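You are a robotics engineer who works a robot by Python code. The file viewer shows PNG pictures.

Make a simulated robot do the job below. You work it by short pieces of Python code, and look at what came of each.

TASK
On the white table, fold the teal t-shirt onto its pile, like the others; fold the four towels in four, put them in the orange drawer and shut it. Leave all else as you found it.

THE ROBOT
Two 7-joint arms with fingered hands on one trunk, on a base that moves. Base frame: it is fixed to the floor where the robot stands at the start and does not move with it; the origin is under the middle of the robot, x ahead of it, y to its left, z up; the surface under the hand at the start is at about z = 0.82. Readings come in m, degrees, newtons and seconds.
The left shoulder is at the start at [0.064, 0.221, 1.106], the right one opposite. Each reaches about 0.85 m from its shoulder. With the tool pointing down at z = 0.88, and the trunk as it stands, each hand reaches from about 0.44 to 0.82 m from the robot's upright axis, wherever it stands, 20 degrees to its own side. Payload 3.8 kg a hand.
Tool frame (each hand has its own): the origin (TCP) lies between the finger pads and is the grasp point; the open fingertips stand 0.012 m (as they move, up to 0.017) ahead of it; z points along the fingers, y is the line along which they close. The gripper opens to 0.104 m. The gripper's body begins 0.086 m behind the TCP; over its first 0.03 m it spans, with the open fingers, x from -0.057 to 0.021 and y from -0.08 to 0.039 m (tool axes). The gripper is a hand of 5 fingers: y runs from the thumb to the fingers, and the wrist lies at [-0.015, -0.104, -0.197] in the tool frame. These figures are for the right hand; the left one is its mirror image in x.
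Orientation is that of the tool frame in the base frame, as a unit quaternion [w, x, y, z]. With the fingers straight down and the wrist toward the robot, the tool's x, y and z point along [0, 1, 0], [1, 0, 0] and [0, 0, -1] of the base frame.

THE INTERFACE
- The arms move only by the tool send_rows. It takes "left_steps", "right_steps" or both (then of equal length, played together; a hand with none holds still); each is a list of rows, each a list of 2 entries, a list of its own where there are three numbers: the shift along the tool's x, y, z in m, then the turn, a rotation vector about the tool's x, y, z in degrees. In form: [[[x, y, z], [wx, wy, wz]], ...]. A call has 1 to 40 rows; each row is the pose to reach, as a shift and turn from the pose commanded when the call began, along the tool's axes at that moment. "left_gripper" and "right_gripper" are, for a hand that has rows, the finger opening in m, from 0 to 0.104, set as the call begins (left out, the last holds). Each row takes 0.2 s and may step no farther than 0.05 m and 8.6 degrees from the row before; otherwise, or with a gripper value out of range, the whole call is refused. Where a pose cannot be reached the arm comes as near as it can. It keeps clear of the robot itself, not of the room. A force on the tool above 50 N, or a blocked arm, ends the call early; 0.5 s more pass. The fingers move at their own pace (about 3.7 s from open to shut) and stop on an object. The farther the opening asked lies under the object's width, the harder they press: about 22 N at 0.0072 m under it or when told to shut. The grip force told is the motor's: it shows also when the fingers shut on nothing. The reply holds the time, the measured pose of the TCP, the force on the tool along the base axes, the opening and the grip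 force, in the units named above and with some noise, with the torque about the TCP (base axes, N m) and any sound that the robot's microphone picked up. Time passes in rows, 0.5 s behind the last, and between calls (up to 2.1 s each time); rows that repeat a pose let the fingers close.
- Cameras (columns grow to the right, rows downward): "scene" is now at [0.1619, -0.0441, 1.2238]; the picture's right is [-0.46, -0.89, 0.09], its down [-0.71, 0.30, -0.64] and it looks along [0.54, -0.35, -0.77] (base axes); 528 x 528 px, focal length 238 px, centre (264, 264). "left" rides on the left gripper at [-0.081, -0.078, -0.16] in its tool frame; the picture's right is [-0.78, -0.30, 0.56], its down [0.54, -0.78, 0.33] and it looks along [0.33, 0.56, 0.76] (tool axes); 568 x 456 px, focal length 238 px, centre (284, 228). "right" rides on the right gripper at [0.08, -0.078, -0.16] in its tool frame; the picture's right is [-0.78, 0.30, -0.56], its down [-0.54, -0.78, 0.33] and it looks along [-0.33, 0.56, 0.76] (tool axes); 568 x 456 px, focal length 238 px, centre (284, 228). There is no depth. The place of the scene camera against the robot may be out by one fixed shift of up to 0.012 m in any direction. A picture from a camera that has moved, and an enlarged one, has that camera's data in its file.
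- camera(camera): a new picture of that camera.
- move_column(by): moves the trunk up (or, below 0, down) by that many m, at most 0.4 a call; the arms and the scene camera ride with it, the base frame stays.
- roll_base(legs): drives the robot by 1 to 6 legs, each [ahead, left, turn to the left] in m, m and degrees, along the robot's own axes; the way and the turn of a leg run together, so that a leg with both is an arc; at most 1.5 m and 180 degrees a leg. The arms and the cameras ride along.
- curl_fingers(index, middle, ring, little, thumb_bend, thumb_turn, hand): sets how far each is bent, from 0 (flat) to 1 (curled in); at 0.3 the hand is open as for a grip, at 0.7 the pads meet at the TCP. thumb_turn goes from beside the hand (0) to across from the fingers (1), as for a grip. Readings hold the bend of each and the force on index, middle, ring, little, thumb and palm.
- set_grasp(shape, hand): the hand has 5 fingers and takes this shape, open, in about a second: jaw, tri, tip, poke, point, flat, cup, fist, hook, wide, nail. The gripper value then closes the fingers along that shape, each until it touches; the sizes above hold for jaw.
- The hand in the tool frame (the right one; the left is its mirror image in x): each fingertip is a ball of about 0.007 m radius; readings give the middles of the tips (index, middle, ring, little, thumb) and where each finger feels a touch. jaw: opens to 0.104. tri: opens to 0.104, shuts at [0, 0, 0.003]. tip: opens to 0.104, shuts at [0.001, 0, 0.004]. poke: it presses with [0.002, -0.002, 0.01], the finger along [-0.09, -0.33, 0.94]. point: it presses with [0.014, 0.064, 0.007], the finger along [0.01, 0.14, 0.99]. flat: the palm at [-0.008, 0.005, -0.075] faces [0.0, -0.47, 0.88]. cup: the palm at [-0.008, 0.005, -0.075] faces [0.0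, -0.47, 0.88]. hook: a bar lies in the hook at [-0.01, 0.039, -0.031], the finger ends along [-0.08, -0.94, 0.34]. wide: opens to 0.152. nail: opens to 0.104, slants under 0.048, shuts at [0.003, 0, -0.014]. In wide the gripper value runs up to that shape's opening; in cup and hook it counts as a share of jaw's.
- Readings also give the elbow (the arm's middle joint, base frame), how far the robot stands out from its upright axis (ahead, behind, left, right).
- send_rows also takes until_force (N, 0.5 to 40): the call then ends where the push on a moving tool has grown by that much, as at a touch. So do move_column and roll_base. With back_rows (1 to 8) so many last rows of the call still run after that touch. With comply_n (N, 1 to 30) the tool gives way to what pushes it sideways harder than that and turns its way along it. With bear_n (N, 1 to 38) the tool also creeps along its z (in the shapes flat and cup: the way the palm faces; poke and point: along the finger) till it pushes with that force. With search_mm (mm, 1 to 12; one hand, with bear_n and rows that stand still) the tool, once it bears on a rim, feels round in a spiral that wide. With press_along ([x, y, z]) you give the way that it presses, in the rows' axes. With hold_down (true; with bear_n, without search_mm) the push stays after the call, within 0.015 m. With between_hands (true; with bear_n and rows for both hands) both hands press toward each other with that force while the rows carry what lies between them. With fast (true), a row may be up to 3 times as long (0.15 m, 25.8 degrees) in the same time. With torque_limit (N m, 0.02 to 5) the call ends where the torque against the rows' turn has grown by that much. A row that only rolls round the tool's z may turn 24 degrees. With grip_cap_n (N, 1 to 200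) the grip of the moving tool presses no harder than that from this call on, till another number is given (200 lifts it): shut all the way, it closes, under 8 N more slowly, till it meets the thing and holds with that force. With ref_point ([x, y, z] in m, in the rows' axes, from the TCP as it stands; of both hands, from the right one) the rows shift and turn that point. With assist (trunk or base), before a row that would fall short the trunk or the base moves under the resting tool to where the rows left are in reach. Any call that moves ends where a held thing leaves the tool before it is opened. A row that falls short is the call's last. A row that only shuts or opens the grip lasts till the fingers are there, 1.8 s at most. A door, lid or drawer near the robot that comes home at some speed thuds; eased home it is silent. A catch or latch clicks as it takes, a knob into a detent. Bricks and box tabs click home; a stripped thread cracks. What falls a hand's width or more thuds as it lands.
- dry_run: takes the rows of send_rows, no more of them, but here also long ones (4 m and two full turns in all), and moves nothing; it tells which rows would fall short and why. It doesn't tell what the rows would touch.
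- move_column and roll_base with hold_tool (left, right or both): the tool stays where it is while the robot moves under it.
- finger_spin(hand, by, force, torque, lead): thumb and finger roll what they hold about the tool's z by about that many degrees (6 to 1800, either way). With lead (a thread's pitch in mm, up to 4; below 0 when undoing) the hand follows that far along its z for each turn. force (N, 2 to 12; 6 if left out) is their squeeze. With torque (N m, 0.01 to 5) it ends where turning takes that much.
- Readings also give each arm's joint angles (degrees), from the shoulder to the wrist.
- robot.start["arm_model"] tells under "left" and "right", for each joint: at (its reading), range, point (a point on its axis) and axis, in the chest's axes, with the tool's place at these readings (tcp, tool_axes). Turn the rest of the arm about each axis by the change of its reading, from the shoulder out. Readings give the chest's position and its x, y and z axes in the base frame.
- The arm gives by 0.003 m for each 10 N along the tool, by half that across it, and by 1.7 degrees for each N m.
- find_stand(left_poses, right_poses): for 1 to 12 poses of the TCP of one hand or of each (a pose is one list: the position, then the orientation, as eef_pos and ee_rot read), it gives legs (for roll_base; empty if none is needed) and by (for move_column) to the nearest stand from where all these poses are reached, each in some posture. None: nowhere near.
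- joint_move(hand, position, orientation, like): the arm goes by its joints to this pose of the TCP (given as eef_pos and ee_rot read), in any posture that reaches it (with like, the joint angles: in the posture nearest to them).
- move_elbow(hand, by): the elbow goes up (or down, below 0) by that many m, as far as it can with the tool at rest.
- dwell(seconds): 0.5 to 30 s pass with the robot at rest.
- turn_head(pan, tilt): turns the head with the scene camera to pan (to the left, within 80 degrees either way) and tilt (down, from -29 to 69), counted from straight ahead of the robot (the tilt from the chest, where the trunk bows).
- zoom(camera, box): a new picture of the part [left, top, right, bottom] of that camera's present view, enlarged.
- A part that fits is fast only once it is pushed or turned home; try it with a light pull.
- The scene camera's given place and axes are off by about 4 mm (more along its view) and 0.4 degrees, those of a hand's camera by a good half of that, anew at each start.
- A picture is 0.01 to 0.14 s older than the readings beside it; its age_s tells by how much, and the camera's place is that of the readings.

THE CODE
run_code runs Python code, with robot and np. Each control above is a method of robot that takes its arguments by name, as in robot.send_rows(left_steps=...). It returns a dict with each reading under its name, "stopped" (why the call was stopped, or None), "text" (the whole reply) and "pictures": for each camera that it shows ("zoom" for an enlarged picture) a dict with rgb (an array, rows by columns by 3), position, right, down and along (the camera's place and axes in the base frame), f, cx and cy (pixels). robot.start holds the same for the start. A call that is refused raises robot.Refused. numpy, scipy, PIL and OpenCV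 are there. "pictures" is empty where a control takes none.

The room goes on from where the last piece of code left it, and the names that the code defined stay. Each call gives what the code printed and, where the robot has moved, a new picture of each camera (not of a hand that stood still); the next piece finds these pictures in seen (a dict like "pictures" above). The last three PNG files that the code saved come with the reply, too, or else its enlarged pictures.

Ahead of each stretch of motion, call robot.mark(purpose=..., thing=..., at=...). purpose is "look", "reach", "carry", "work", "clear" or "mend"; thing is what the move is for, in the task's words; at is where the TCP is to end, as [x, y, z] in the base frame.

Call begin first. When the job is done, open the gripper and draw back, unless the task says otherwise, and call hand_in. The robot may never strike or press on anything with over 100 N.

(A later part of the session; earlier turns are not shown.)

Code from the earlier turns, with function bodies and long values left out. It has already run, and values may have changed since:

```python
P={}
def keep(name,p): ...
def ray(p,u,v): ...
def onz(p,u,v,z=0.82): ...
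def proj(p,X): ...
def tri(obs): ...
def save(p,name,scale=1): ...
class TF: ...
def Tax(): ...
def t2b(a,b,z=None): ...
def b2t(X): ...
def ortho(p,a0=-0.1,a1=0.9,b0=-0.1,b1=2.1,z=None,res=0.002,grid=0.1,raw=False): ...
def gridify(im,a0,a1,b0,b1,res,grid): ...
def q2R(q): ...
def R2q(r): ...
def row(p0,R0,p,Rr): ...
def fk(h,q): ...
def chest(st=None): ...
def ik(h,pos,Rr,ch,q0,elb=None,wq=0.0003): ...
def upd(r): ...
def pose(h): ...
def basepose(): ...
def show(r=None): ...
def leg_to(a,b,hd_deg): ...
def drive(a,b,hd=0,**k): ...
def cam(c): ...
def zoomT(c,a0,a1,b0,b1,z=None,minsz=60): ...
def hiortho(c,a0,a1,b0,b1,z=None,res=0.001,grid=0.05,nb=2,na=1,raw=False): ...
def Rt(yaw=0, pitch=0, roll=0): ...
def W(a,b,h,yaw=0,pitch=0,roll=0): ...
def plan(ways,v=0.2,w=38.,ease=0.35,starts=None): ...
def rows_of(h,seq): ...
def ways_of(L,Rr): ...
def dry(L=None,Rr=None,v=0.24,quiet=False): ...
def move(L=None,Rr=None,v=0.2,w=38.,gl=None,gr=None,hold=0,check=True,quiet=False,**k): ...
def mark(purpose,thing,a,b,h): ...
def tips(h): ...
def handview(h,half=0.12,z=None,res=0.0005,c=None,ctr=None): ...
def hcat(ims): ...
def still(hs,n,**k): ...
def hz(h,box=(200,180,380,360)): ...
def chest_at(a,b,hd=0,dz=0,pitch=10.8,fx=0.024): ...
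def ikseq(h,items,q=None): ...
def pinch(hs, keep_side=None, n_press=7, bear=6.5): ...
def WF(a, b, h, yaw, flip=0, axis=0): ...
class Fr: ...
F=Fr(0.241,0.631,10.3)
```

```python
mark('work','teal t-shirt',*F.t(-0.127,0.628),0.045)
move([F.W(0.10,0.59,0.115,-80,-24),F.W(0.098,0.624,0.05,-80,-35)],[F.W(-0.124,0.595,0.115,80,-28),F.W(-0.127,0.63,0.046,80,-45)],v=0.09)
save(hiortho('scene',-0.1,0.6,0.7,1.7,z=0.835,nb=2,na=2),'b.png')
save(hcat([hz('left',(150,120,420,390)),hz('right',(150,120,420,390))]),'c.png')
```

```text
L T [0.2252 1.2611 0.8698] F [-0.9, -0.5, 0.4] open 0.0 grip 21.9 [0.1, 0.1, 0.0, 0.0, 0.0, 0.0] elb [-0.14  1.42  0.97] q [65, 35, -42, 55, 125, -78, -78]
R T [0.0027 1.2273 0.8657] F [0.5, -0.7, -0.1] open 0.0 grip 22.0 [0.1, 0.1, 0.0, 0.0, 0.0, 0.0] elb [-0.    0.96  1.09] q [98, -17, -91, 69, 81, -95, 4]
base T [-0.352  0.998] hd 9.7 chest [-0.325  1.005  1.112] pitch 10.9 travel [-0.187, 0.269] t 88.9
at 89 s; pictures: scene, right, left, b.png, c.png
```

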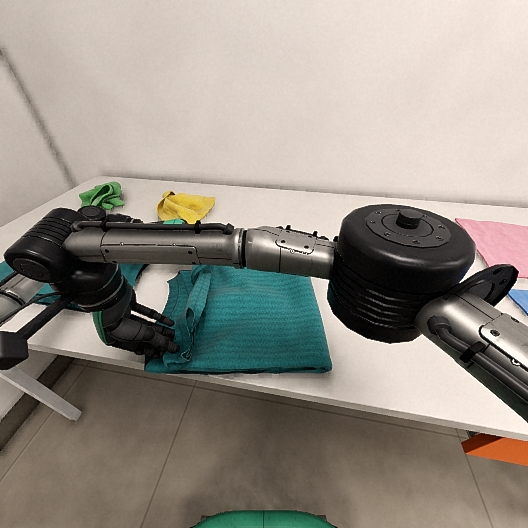

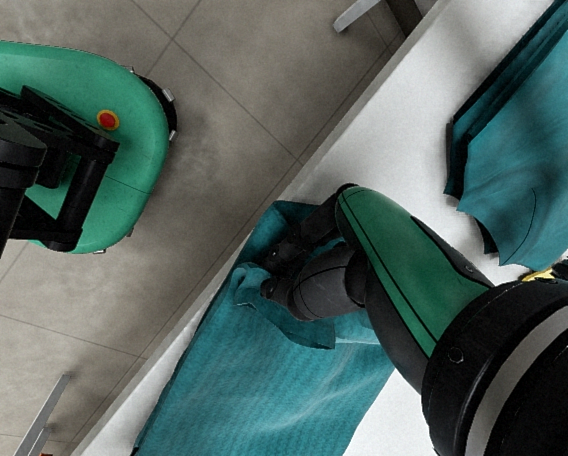

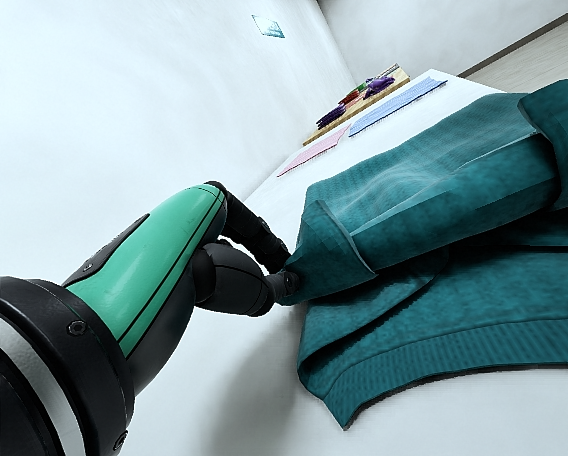

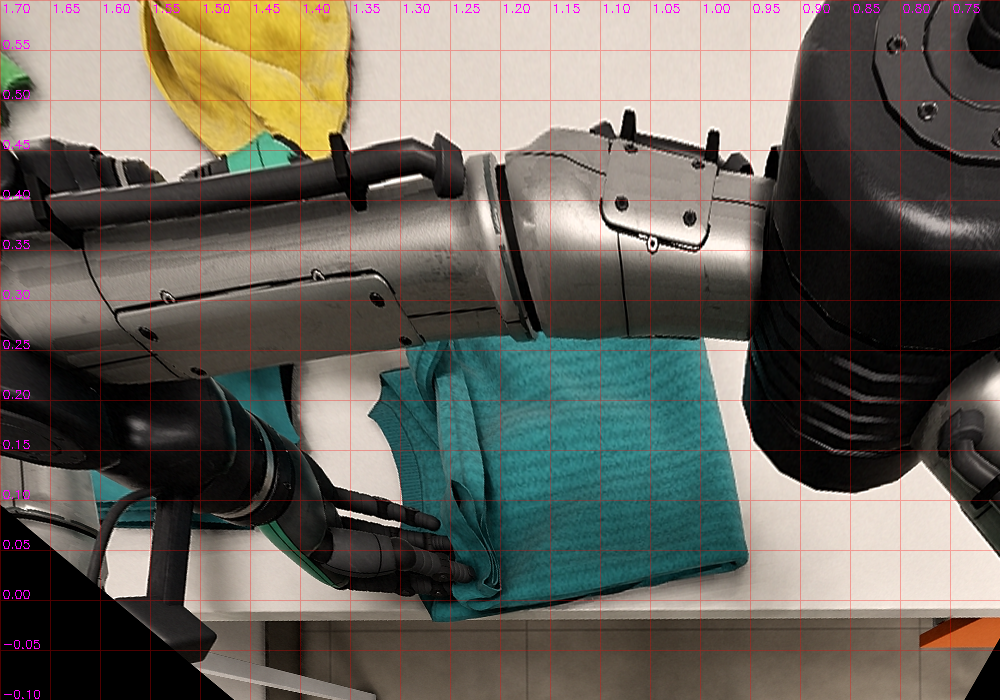

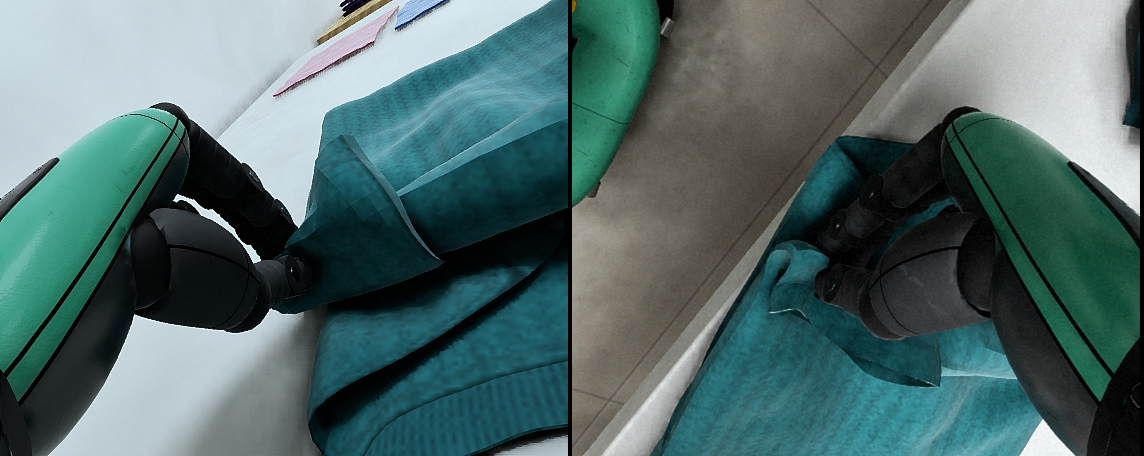

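```python
mark('clear','teal t-shirt',*F.t(-0.127,0.642),0.053)
move(F.W(0.098,0.636,0.054,-80,-35),F.W(-0.127,0.642,0.053,80,-45),v=0.02,gl=0.04,gr=0.04,hold=3)
save(robot.zoom(camera='scene',box=[120,230,280,390])['pictures']['zoom'],'a.png',1.5)
save(hcat([hz('left',(150,120,420,390)),hz('right',(150,120,420,390))]),'c.png')
```

```text
L T [0.2245 1.2755 0.8744] F [-0.7, -0.2, 0.1] open 0.0411 grip 0.0 [0.0, 0.0, 0.1, 0.0, 0.1, 0.1] elb [-0.14  1.42  0.98] q [65, 36, -41, 53, 125, -80, -79]
R T [1.0000e-03 1.2397e+00 8.7330e-01] F [-0.1, -0.3, 0.0] open 0.04 grip 0.1 [0.1, 0.1, 0.0, 0.1, 0.1, 0.0] elb [-0.01  0.97  1.09] q [99, -20, -90, 65, 81, -96, 2]
base T [-0.352  0.998] hd 9.7 chest [-0.325  1.005  1.112] pitch 10.9 travel [-0.187, 0.269] t 91.9
at 92 s; pictures: scene, right, left, a.png, c.png
```

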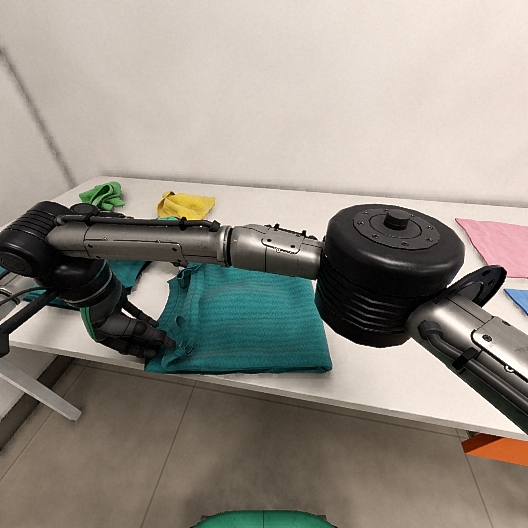

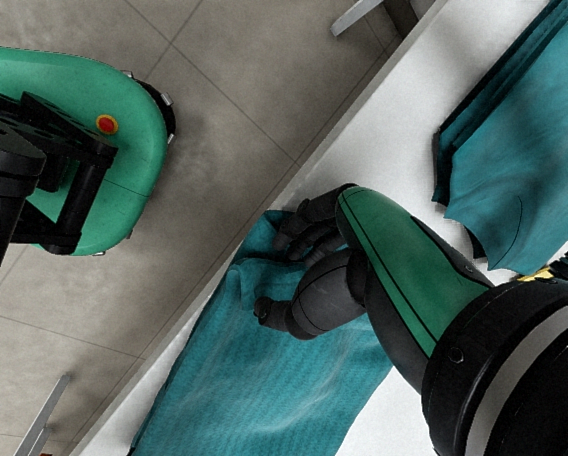

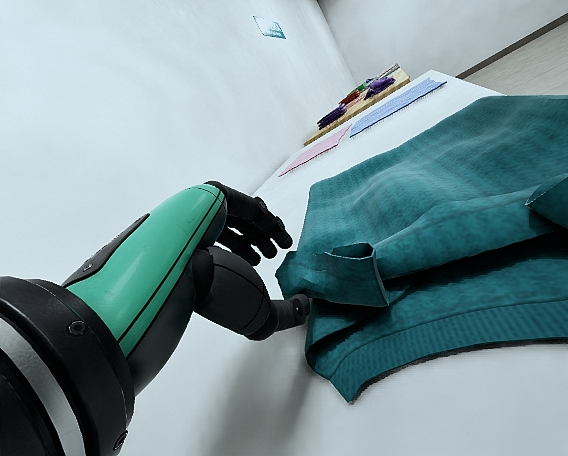

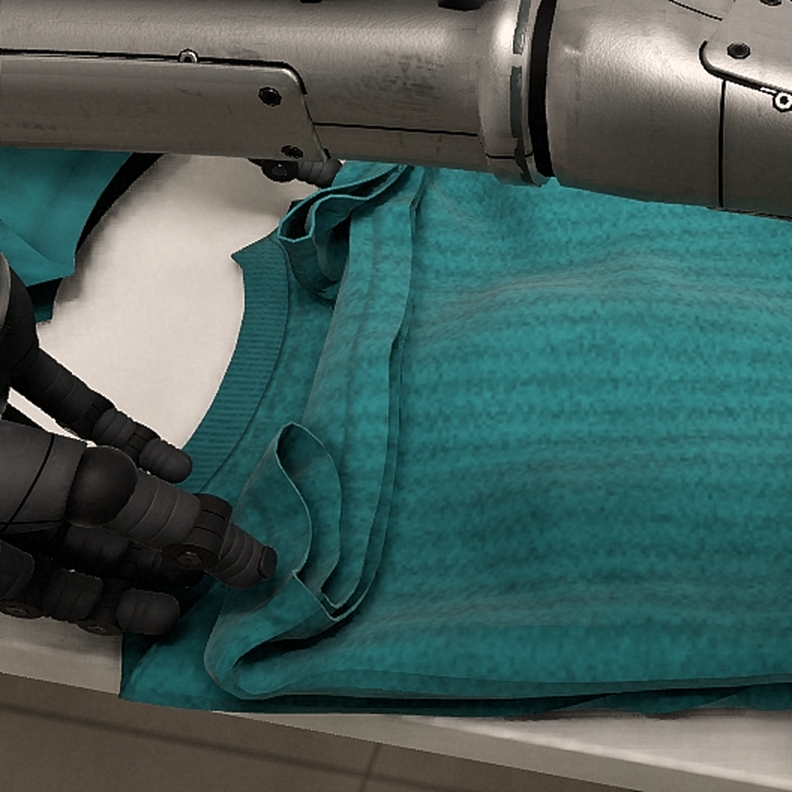

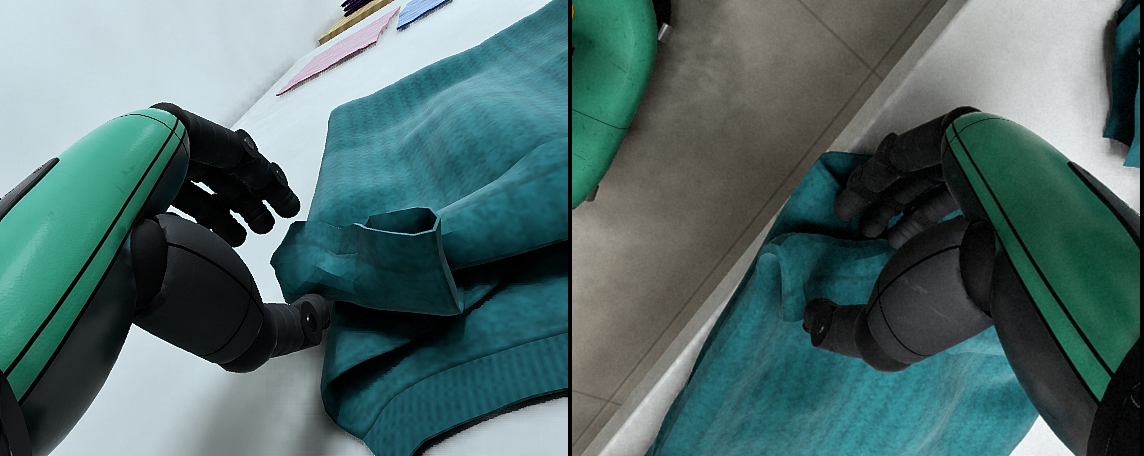

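```python
for u,v in [(125,297),(180,267),(245,232)]: print('wall',b2t(onz(P['h1'],u,v,0.0)).round(2))
print('wall h2',b2t(onz(P['h2'],20,380,0.0)).round(2),b2t(onz(P['h2'],70,312,0.0)).round(2), 'leg',b2t(onz(P['h2'],45,403,0.0)).round(2),b2t(onz(P['h2'],447,403,0.0)).round(2))
mark('reach','teal t-shirt',*F.t(-0.118,0.375),0.08)
Lw=[F.W(0.098,0.655,0.085,-80,-28),F.W(0.10,0.60,0.13,-80,-15),F.W(0.10,0.37,0.08,-80,6)]
Rw=[F.W(-0.127,0.655,0.085,80,-35),F.W(-0.122,0.60,0.13,80,-20),F.W(-0.118,0.375,0.08,80,6)]
move(Lw,Rw,gl=0.052,gr=0.052)
save(hcat([handview('left',z=0.835),handview('right',z=0.83)]),'a.png')
save(hiortho('scene',-0.1,0.6,0.8,1.8,z=0.835,nb=2,na=2),'b.png')
```

```text
wall [-0.68  2.14  0.  ]
wall [-0.25  2.17  0.  ]
wall [0.38 2.21 0.  ]
wall h2 [0.16 2.14 0.  ] [0.59 2.15 0.  ] leg [0.05 1.94 0.  ] [0.03 0.03 0.  ]
L T [0.274  1.0125 0.9006] F [-0.6, 0.2, 0.0] open 0.0514 grip 0.0 [0.0, 0.1, 0.1, 0.1, 0.0, 0.0] elb [-0.04  1.25  1.07] q [92, 0, -71, 46, 89, -71, -39]
R T [0.0584 0.9793 0.9004] F [-0.1, -0.2, -0.1] open 0.0496 grip 0.0 [0.1, 0.0, 0.0, 0.1, 0.0, 0.1] elb [-0.08  0.56  1.05] q [72, 68, -63, 127, 101, -56, -28]
base T [-0.352  0.998] hd 9.7 chest [-0.325  1.005  1.113] pitch 10.9 travel [-0.187, 0.269] t 94.9
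at 95 s; pictures: scene, right, left, a.png, b.png
```

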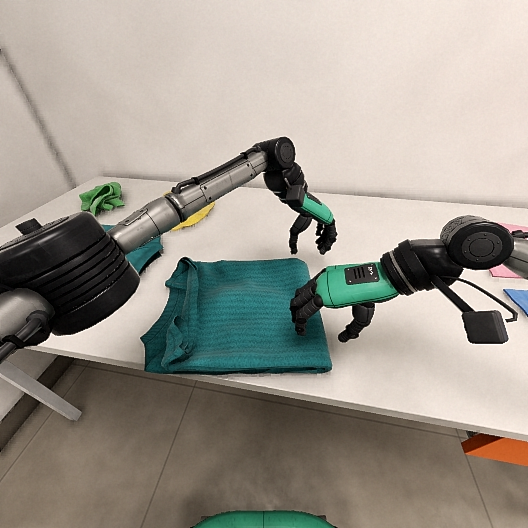

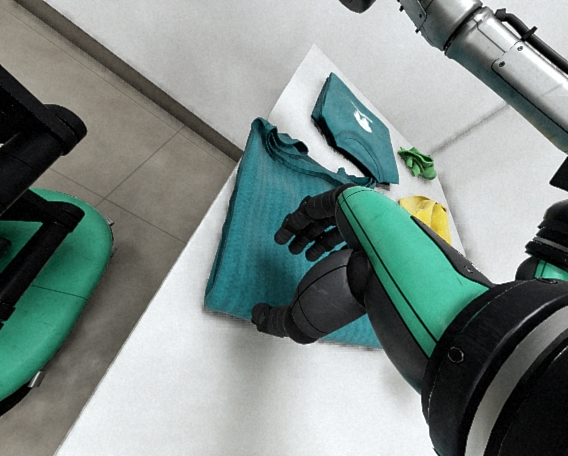

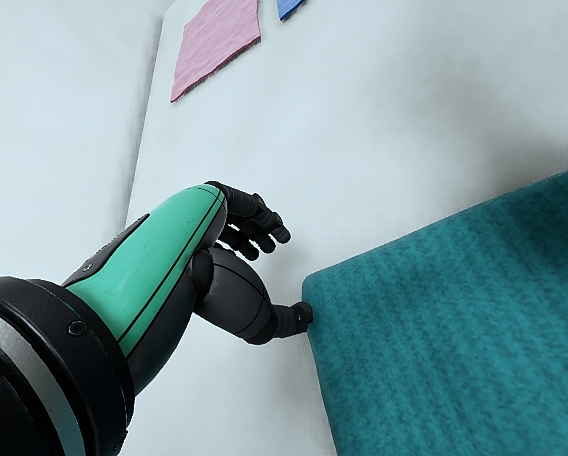

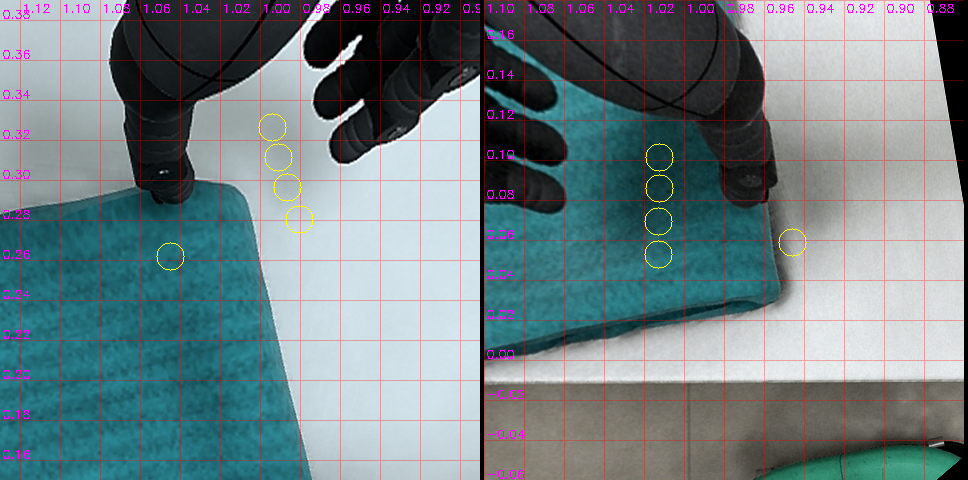

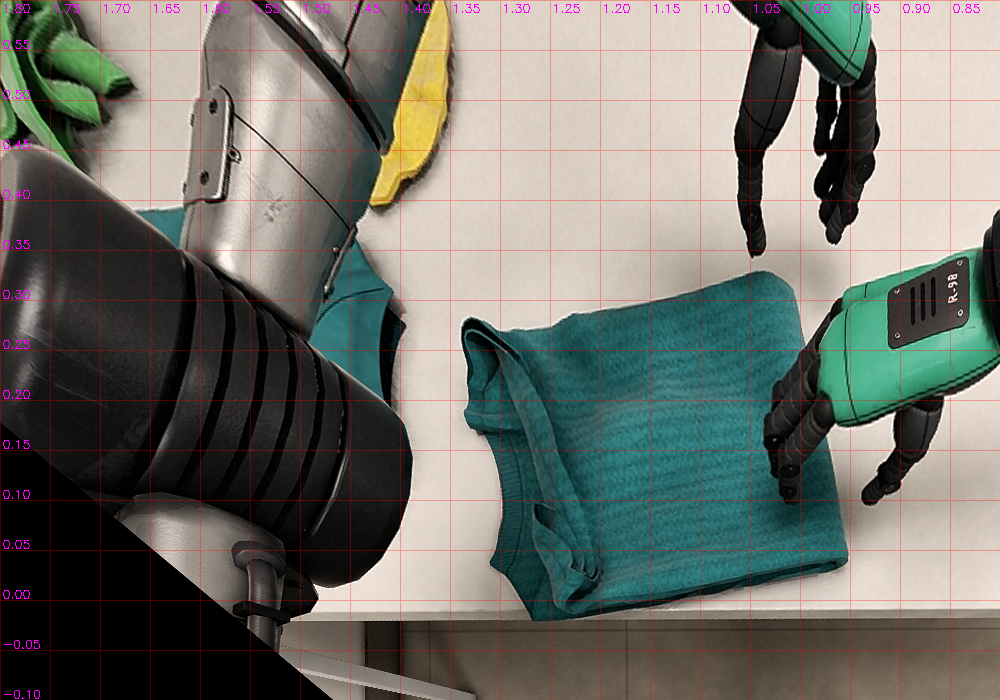

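```python
mark('reach','teal t-shirt',0.058,0.981,0.016)
move(WF(0.261,1.021,0.03,-80+F.deg,6,F.deg),WF(0.058,0.980,0.028,80+F.deg,6,F.deg),v=0.1,quiet=True)
pinch(['left','right'],{'left':-1,'right':+1},n_press=8)
save(hcat([hz('left'),hz('right')]),'a.png')
print(F.cur('left'),F.cur('right'))
```

```text
left pressed at [0.2603 1.0213 0.8355] [-0.9, -1.0, 5.7]
right pressed at [0.0578 0.9814 0.8344] [-0.3, -1.1, 7.2]
L T [0.2515 1.0456 0.8378] F [-0.9, -1.2, 6.7] open 0.0 grip 22.0 [0.1, 0.1, 0.1, 0.1, 0.1, 0.0] elb [-0.05  1.3   1.03] q [84, 10, -71, 59, 86, -67, -38]
R T [0.0577 1.0085 0.8365] F [2.2, -0.1, 6.6] open 0.0 grip 21.9 [0.0, 0.0, 0.0, 0.0, 0.1, 0.0] elb [-0.07  0.58  1.02] q [66, 61, -68, 124, 92, -51, -28]
base T [-0.352  0.998] hd 9.7 chest [-0.326  1.005  1.113] pitch 10.8 travel [-0.187, 0.269] t 102.0
[0.08445684 0.40600438 0.0178    ] [-0.11286351  0.40418184  0.0165    ]
at 103 s; pictures: scene, right, left, a.png
```

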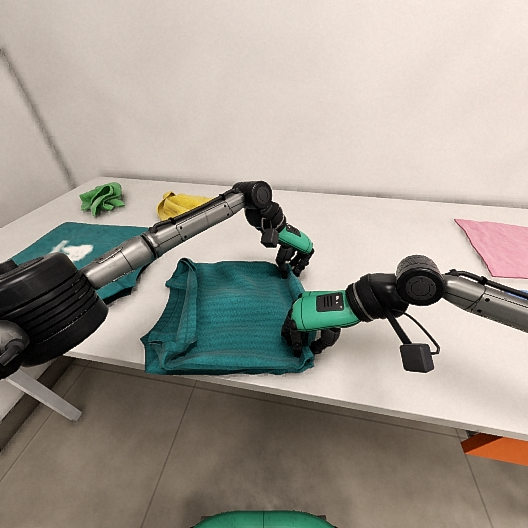

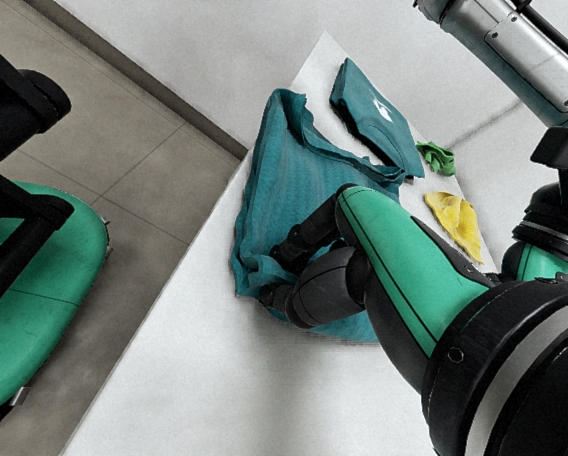

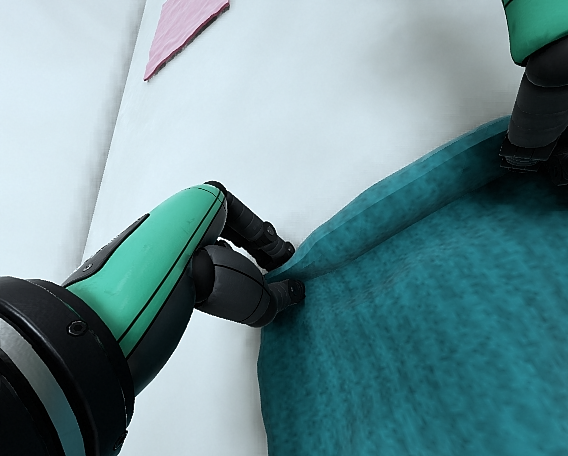

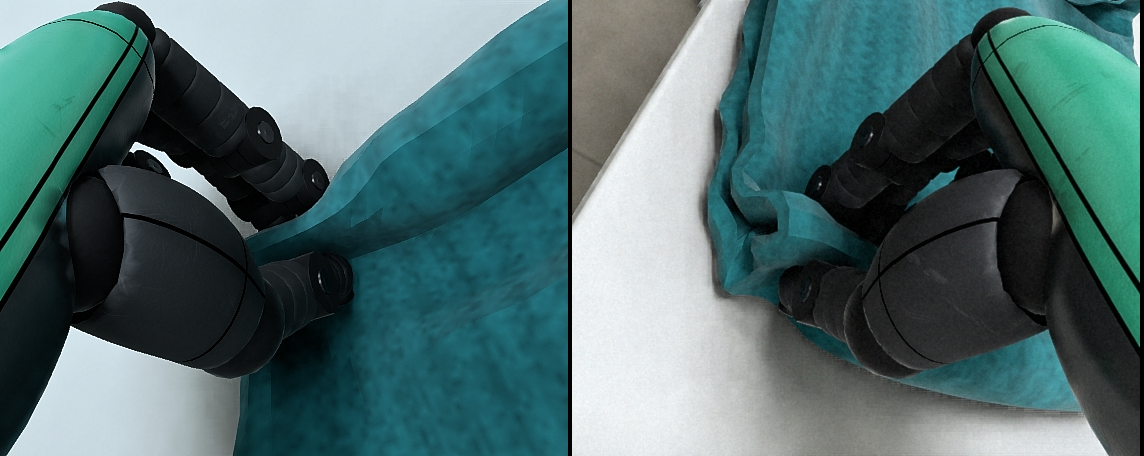

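```python
mark('carry','teal t-shirt',0.11,1.70,0.09)
move([F.W(0.085,0.415,0.05,-80,3),F.W(0.085,0.49,0.10,-80,-5)],[F.W(-0.113,0.413,0.05,80,3),F.W(-0.113,0.488,0.10,80,-5)],v=0.1,quiet=True)
r=upd(robot.move_column(by=0.16)); show(r)
print(F.cur('left'),F.cur('right'))
```

```text
L T [0.2381 1.1286 1.0744] F [-1.2, 0.0, -0.1] open 0.0 grip 22.2 [0.0, 0.0, 0.1, 0.0, 0.0, 0.0] elb [-0.11  1.3   1.18] q [68, 10, -36, 53, 75, -83, -53]
R T [0.0446 1.0904 1.0755] F [0.6, -0.5, -0.7] open 0.0 grip 22.3 [0.1, 0.0, 0.0, 0.0, 0.1, 0.1] elb [-0.03  0.7   1.16] q [63, 30, -57, 109, 77, -80, -12]
base T [-0.352  0.998] hd 9.7 chest [-0.369  0.998  1.277] pitch 1.9 travel [-0.347, 0.109] t 108.3
[0.08610855 0.49008679 0.2544    ] [-0.11110494  0.4871649   0.2555    ]
at 108 s; pictures: scene, right, left
```

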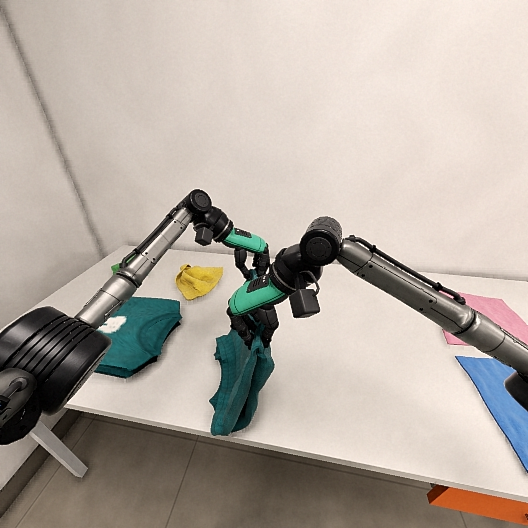

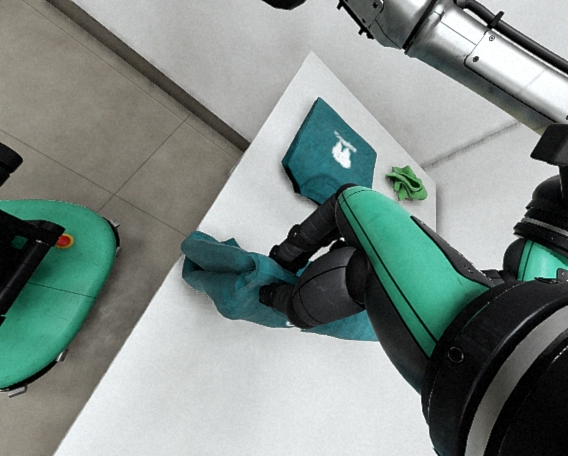

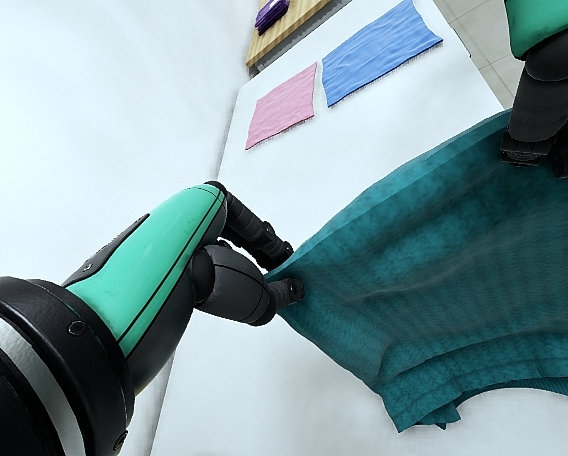

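```python
save(robot.zoom(camera='scene',box=[170,300,320,450])['pictures']['zoom'],'a.png',1.4)
save(robot.zoom(camera='left',box=[270,156,568,456])['pictures']['zoom'],'b.png',1.4)
save(hcat([hiortho('scene',-0.05,0.5,1.3,1.85,z=0.866,nb=1),hiortho('right',-0.05,0.5,1.3,1.85,z=0.866,nb=1)]),'c.png')
def chest_up(a,b,hd=0): return chest_at(a,b,hd,dz=0.164,pitch=1.9,fx=-0.017)
for d in (0.24,):
  c2=chest_up(-d,1.55); c1=chest_up(-d,1.25)
  for h,a,y,fl in (('left',0.308,-80,-35),('right',0.11,80,-45)):
    ikseq(h,[(c1,WF(a,1.25,0.3,y,-10)),(c1,WF(a,1.33,0.41,y,-15)),(c2,WF(a,1.42,0.41,y,-20)),(c2,WF(a,1.5,0.30,y,-25)),(c2,WF(a,1.6,0.2,y,fl*.8)),(c2,WF(a,1.70,0.09,y,fl))])
```

```text
l [0.308 1.25  1.12 ] [ 61.  14. -33.  75.  77. -85. -40.] 0.0 0.0 elb [0.04 1.53 1.15]
l [0.308 1.33  1.23 ] [ 69.  20. -24.  73.  86. -96. -39.] 0.0 0.0 elb [0.05 1.56 1.19]
l [0.308 1.42  1.23 ] [ 74.  -1. -33.  63.  77. -79. -33.] 0.0 0.0 elb [0.07 1.75 1.21]
l [0.308 1.5   1.12 ] [ 54.  10. -28.  75.  81. -76. -44.] 0.0 0.0 elb [0.03 1.81 1.12]
l [0.308 1.6   1.02 ] [ 42.  18. -21.  71.  89. -79. -63.] 0.0 0.0 elb [-0.01  1.85  1.08]
l [0.308 1.7   0.91 ] [ 43.  19. -14.  41.  97. -87. -92.] 0.0 0.0 elb [-0.01  1.86  1.08]
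r [0.11 1.25 1.12] [ 67.  33. -56. 121.  80. -89.  -1.] 0.0 0.0 elb [0.02 0.89 1.18]
r [0.11 1.33 1.23] [  87.   11.  -56.  101.   85. -100.    6.] 0.0 0.0 elb [0.07 1.   1.27]
r [0.11 1.42 1.23] [  78.   42.  -42.  118.   98. -110.   -7.] 0.0 0.0 elb [0.01 1.15 1.24]
r [0.11 1.5  1.12] [  71.   32.  -58.  120.   80. -102.   -2.] 0.0 0.0 elb [0.03 1.19 1.2 ]
r [0.11 1.6  1.02] [  71.   10.  -76.  101.   65. -101.    3.] 0.0 0.0 elb [0.06 1.31 1.18]
r [0.11 1.7  0.91] [ 66. -17. -89.  63.  57. -92.  -2.] 0.0 0.0 elb [0.03 1.44 1.16]
at 109 s; pictures: a.png, b.png, c.png
```

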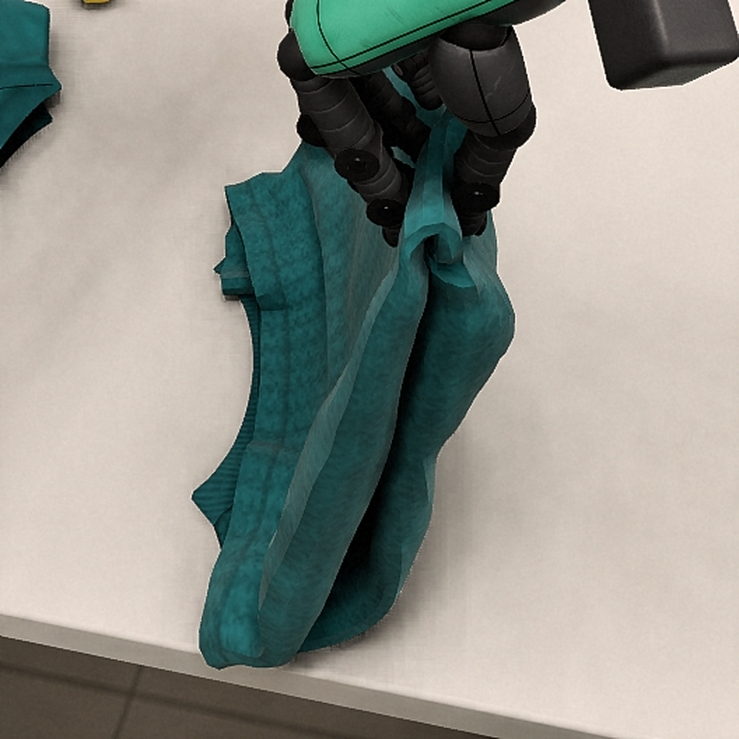

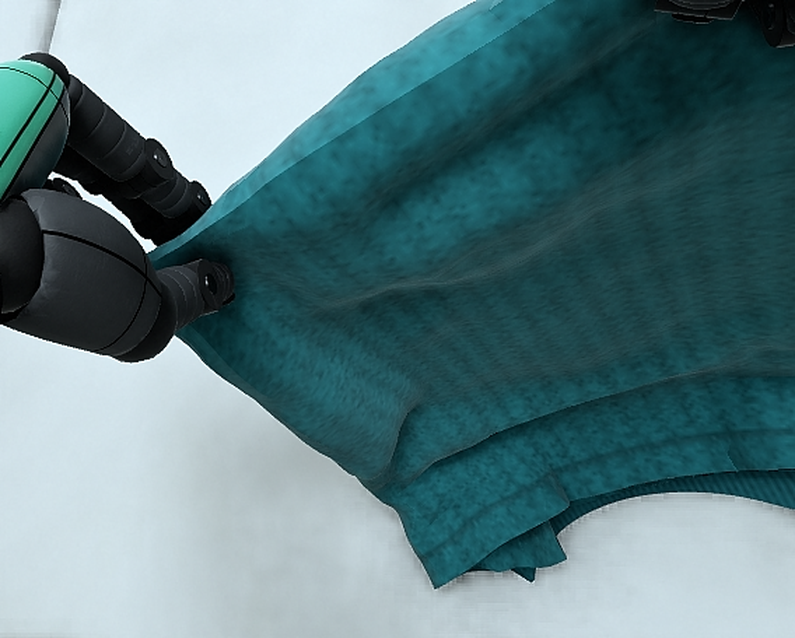

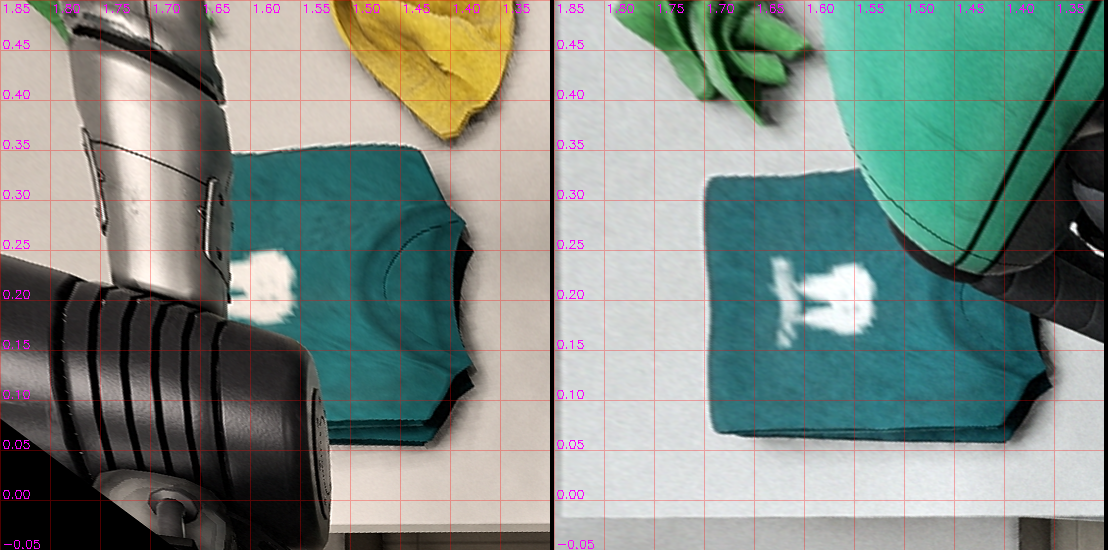

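```python
mark('carry','teal t-shirt',0.11,1.70,0.09)
move([F.W(0.075,0.455,0.37,-80,-12),F.W(0.031,0.315,0.425,-80,-18)],[F.W(-0.123,0.453,0.37,80,-10),F.W(-0.167,0.315,0.425,80,-12)],v=0.13)
drive(-0.24,1.53,0)
```

```text
L T [0.2155 0.9458 1.2455] F [-0.9, 0.1, -0.3] open 0.0 grip 21.8 [0.1, 0.1, 0.0, 0.0, 0.1, 0.0] elb [-0.08  1.24  1.25] q [82, -2, -43, 56, 84, -74, -31]
R T [0.02   0.9109 1.2464] F [0.7, -0.3, -0.8] open 0.0 grip 22.5 [0.0, 0.0, 0.0, 0.0, 0.0, 0.0] elb [-0.06  0.61  1.25] q [78, 52, -39, 117, 107, -103, -13]
base T [-0.352  0.998] hd 9.7 chest [-0.369  0.997  1.276] pitch 1.9 travel [-0.347, 0.109] t 112.3
L T [0.3039 1.3848 1.2457] F [-0.9, 0.1, -0.5] open 0.0 grip 21.6 [0.1, 0.0, 0.0, 0.0, 0.0, 0.0] elb [0.06 1.73 1.25] q [82, -2, -43, 56, 84, -74, -31]
R T [0.1061 1.3833 1.2468] F [0.5, -0.6, -0.8] open 0.0 grip 21.9 [0.0, 0.1, 0.1, 0.0, 0.0, 0.0] elb [-0.02  1.1   1.25] q [78, 52, -39, 117, 107, -103, -13]
base T [-0.244  1.539] hd 0.3 chest [-0.264  1.534  1.276] pitch 1.9 travel [-0.347, 0.109] t 116.2
at 116 s; pictures: scene, right, left
```

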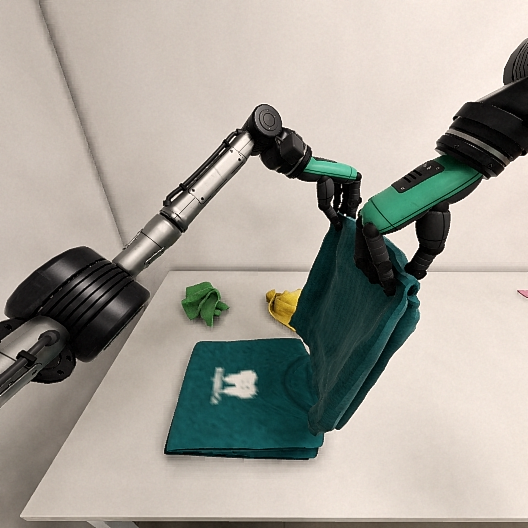

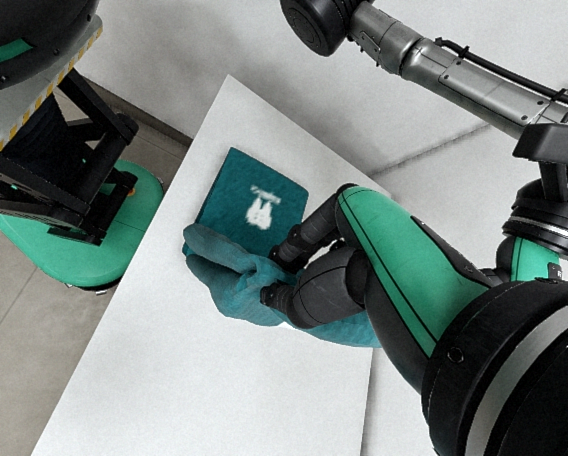

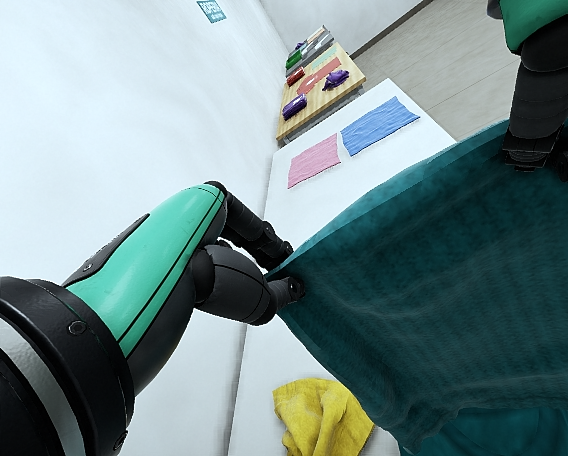

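```python
save(robot.zoom(camera='scene',box=[240,290,420,470])['pictures']['zoom'],'a.png',1.6)
save(hcat([hiortho('scene',-0.05,0.5,1.3,1.85,z=0.862,nb=1),hiortho('right',-0.05,0.5,1.3,1.85,z=0.862,nb=1)]),'c.png')
save(robot.zoom(camera='right',box=[160,130,360,330])['pictures']['zoom'],'b.png',1.6)
print(tri([(P['scene'],197,341),(P['right'],309,192)]))
X,e=tri([(P['scene'],197,341),(P['right'],309,192)]);print(b2t(X))
X,e=tri([(P['scene'],164,452),(P['right'],231,148)]);print(b2t(X),e)
X,e=tri([(P['scene'],34,518),(P['right'],228,74)]);print(b2t(X),e)
```

```text
(array([1.20574019, 0.84365389, 0.85203721]), [array([1.1, 2.4]), array([ 2.4, -0.8])])
[0.34719624 1.73400511 0.85203721]
[0.08362353 1.74337533 0.8218993 ] [array([1.2, 3.1]), array([ 2.2, -0.6])]
[-0.01240993  1.92983903  0.84203923] [array([-0.1, -1. ]), array([-0.5,  0.1])]
at 121 s; pictures: a.png, c.png, b.png
```

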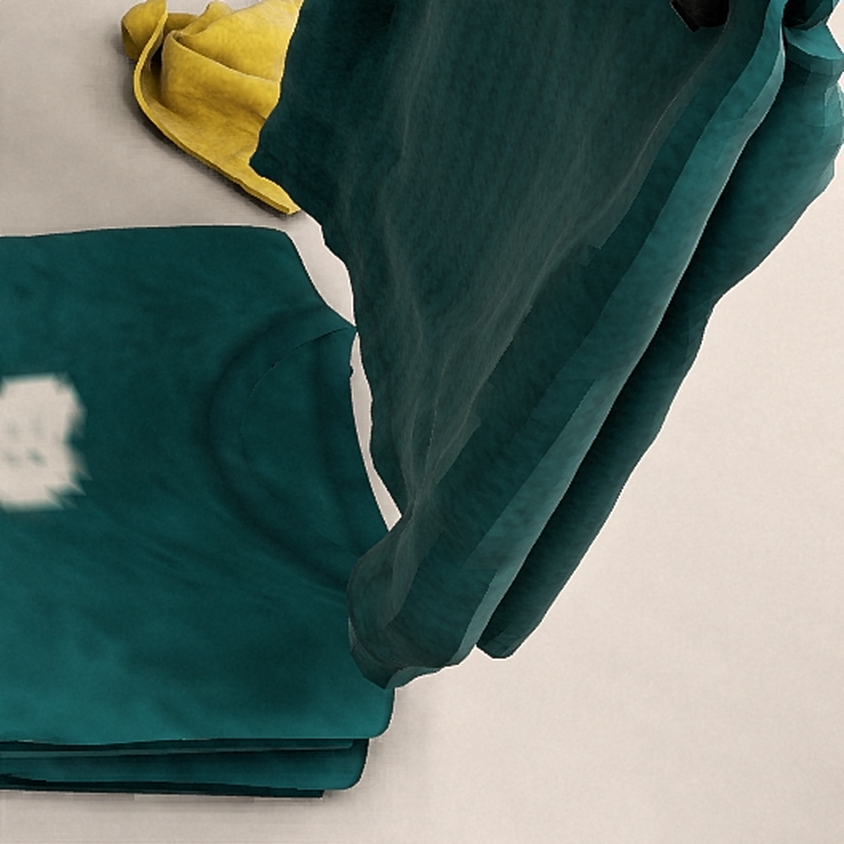

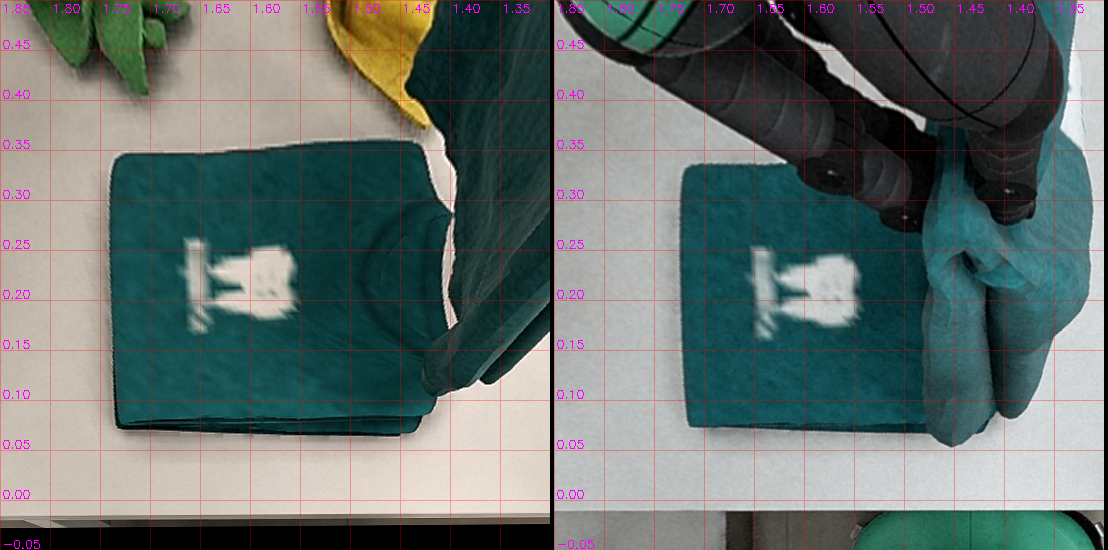

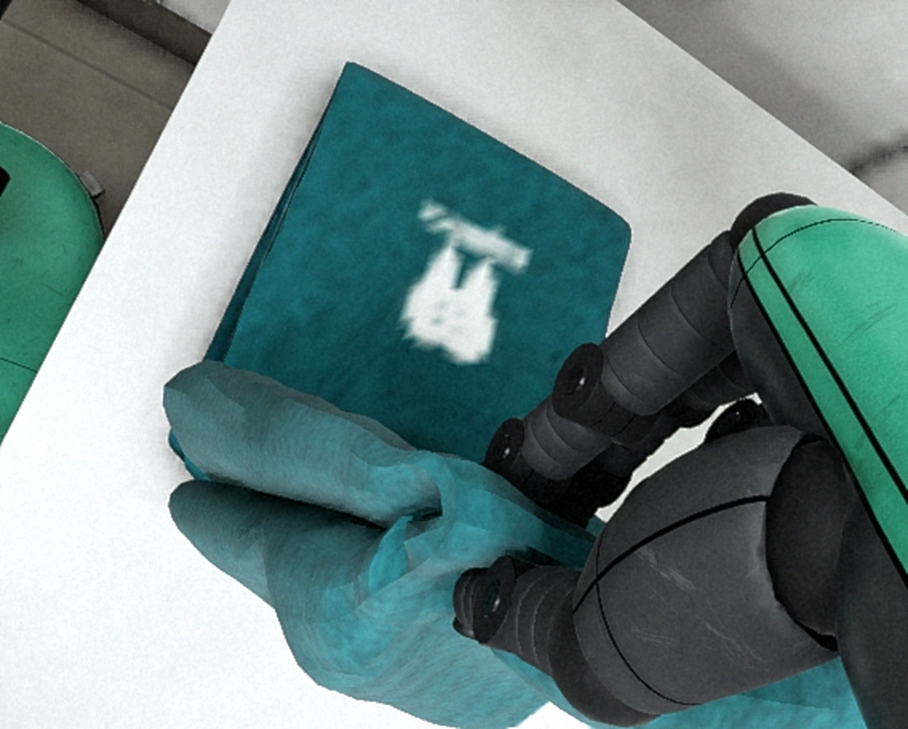

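```python
def both(b,h,fl,fr,aL=0.305,aR=0.108): return WF(aL,b,h,-80,fl),WF(aR,b,h,80,fr)
seq=[both(1.36,0.335,-18,-12),both(1.43,0.312,-20,-16),both(1.53,0.22,-25,-25)]
move([s[0] for s in seq],[s[1] for s in seq],v=0.09)
save(robot.zoom(camera='scene',box=[200,290,400,490])['pictures']['zoom'],'a.png',1.6)
save(hcat([hiortho('scene',-0.05,0.5,1.25,1.8,z=0.87,nb=1),hiortho('right',-0.05,0.5,1.25,1.8,z=0.87,nb=1)]),'c.png')
```

```text
L T [0.3056 1.5296 1.0397] F [-0.9, 0.3, -0.1] open 0.0 grip 21.9 [0.1, 0.0, 0.1, 0.0, 0.0, 0.1] elb [0.01 1.85 1.12] q [53, 22, -42, 71, 98, -66, -56]
R T [0.1078 1.53   1.0394] F [0.2, -0.3, -0.6] open 0.0 grip 21.9 [0.0, 0.0, 0.0, 0.1, 0.1, 0.0] elb [0.03 1.2  1.17] q [67, 28, -68, 116, 69, -94, -1]
base T [-0.244  1.539] hd 0.3 chest [-0.264  1.534  1.276] pitch 1.9 travel [-0.347, 0.109] t 126.1
at 128 s; pictures: scene, right, left, a.png, c.png
```

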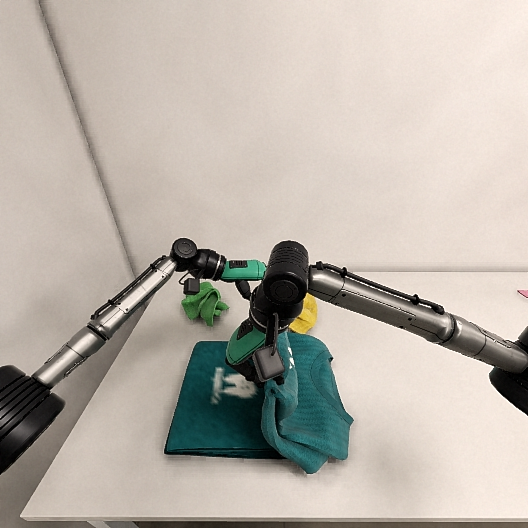

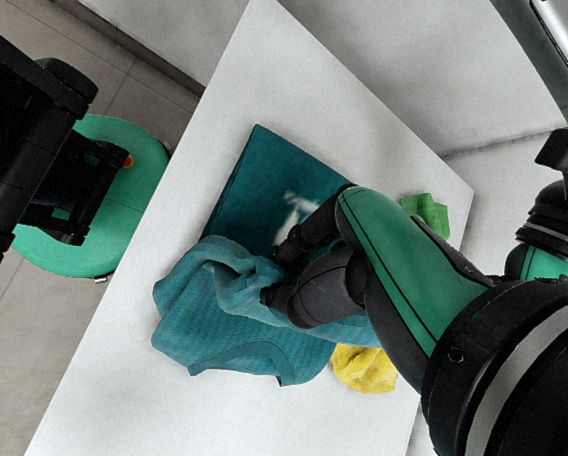

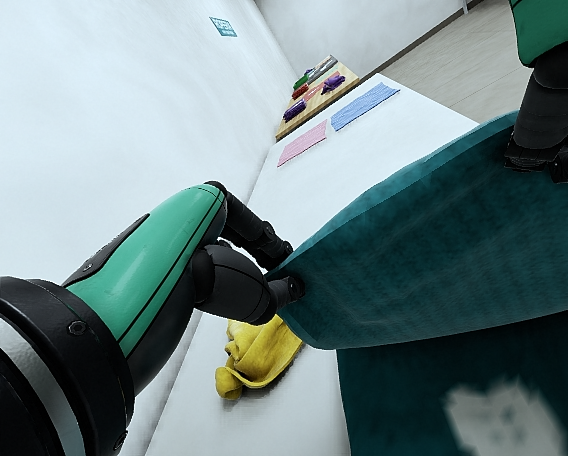

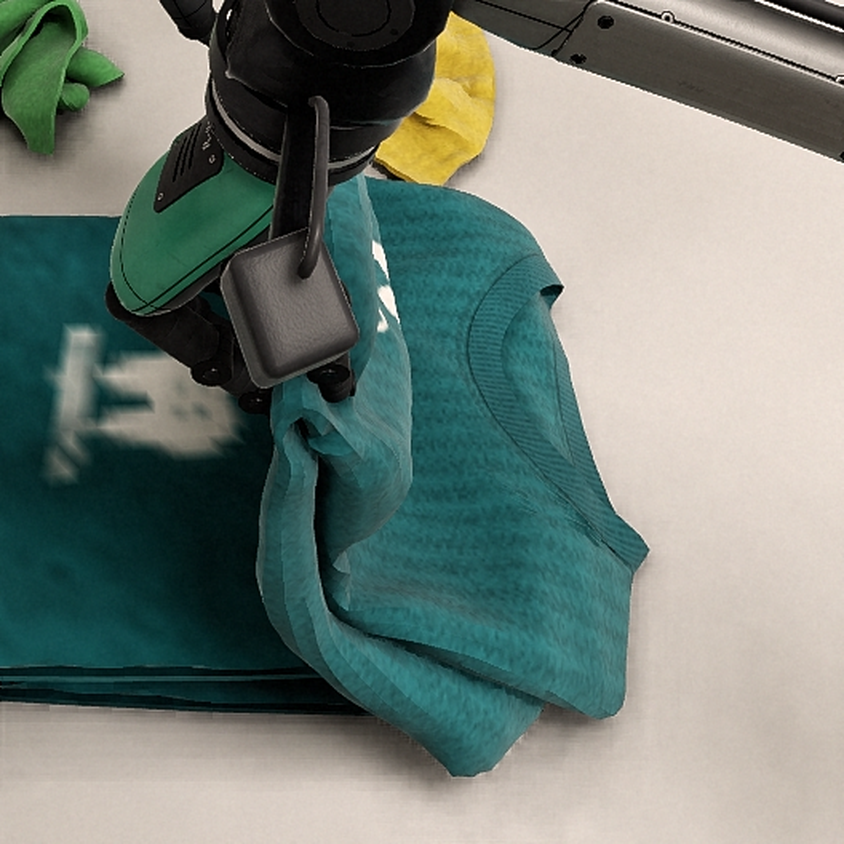

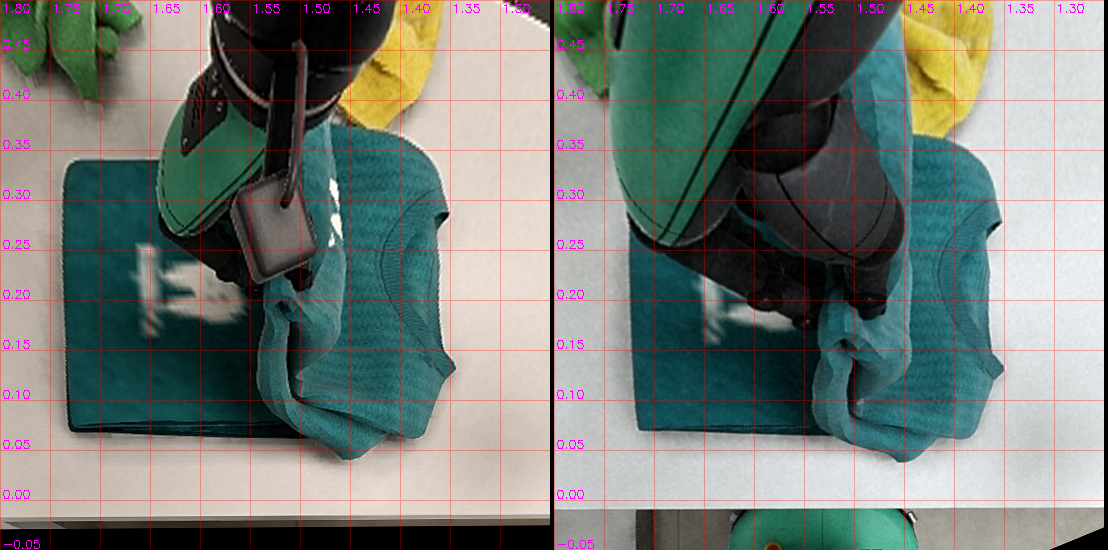

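```python
seq=[both(1.615,0.16,-30,-33),both(1.68,0.10,-33,-40)]
move([s[0] for s in seq],[s[1] for s in seq],v=0.08)
save(robot.zoom(camera='scene',box=[140,290,360,510])['pictures']['zoom'],'a.png',1.6)
save(hcat([hiortho('scene',-0.05,0.5,1.25,1.8,z=0.875,nb=1),hiortho('right',-0.05,0.5,1.25,1.8,z=0.875,nb=1)]),'c.png')
```

```text
L T [0.3042 1.6793 0.9198] F [-1.2, -0.4, 0.1] open 0.0 grip 21.7 [0.0, 0.0, 0.0, 0.1, 0.0, 0.1] elb [-0.02  1.87  1.1 ] q [46, 25, -30, 45, 110, -80, -90]
R T [0.1087 1.6791 0.9192] F [0.4, -0.6, -0.2] open 0.0 grip 21.8 [0.0, 0.0, 0.0, 0.1, 0.0, 0.0] elb [0.04 1.4  1.16] q [69, -11, -89, 71, 60, -89, 1]
base T [-0.244  1.539] hd 0.3 chest [-0.264  1.534  1.276] pitch 1.9 travel [-0.347, 0.109] t 131.2
at 133 s; pictures: scene, right, left, a.png, c.png
```

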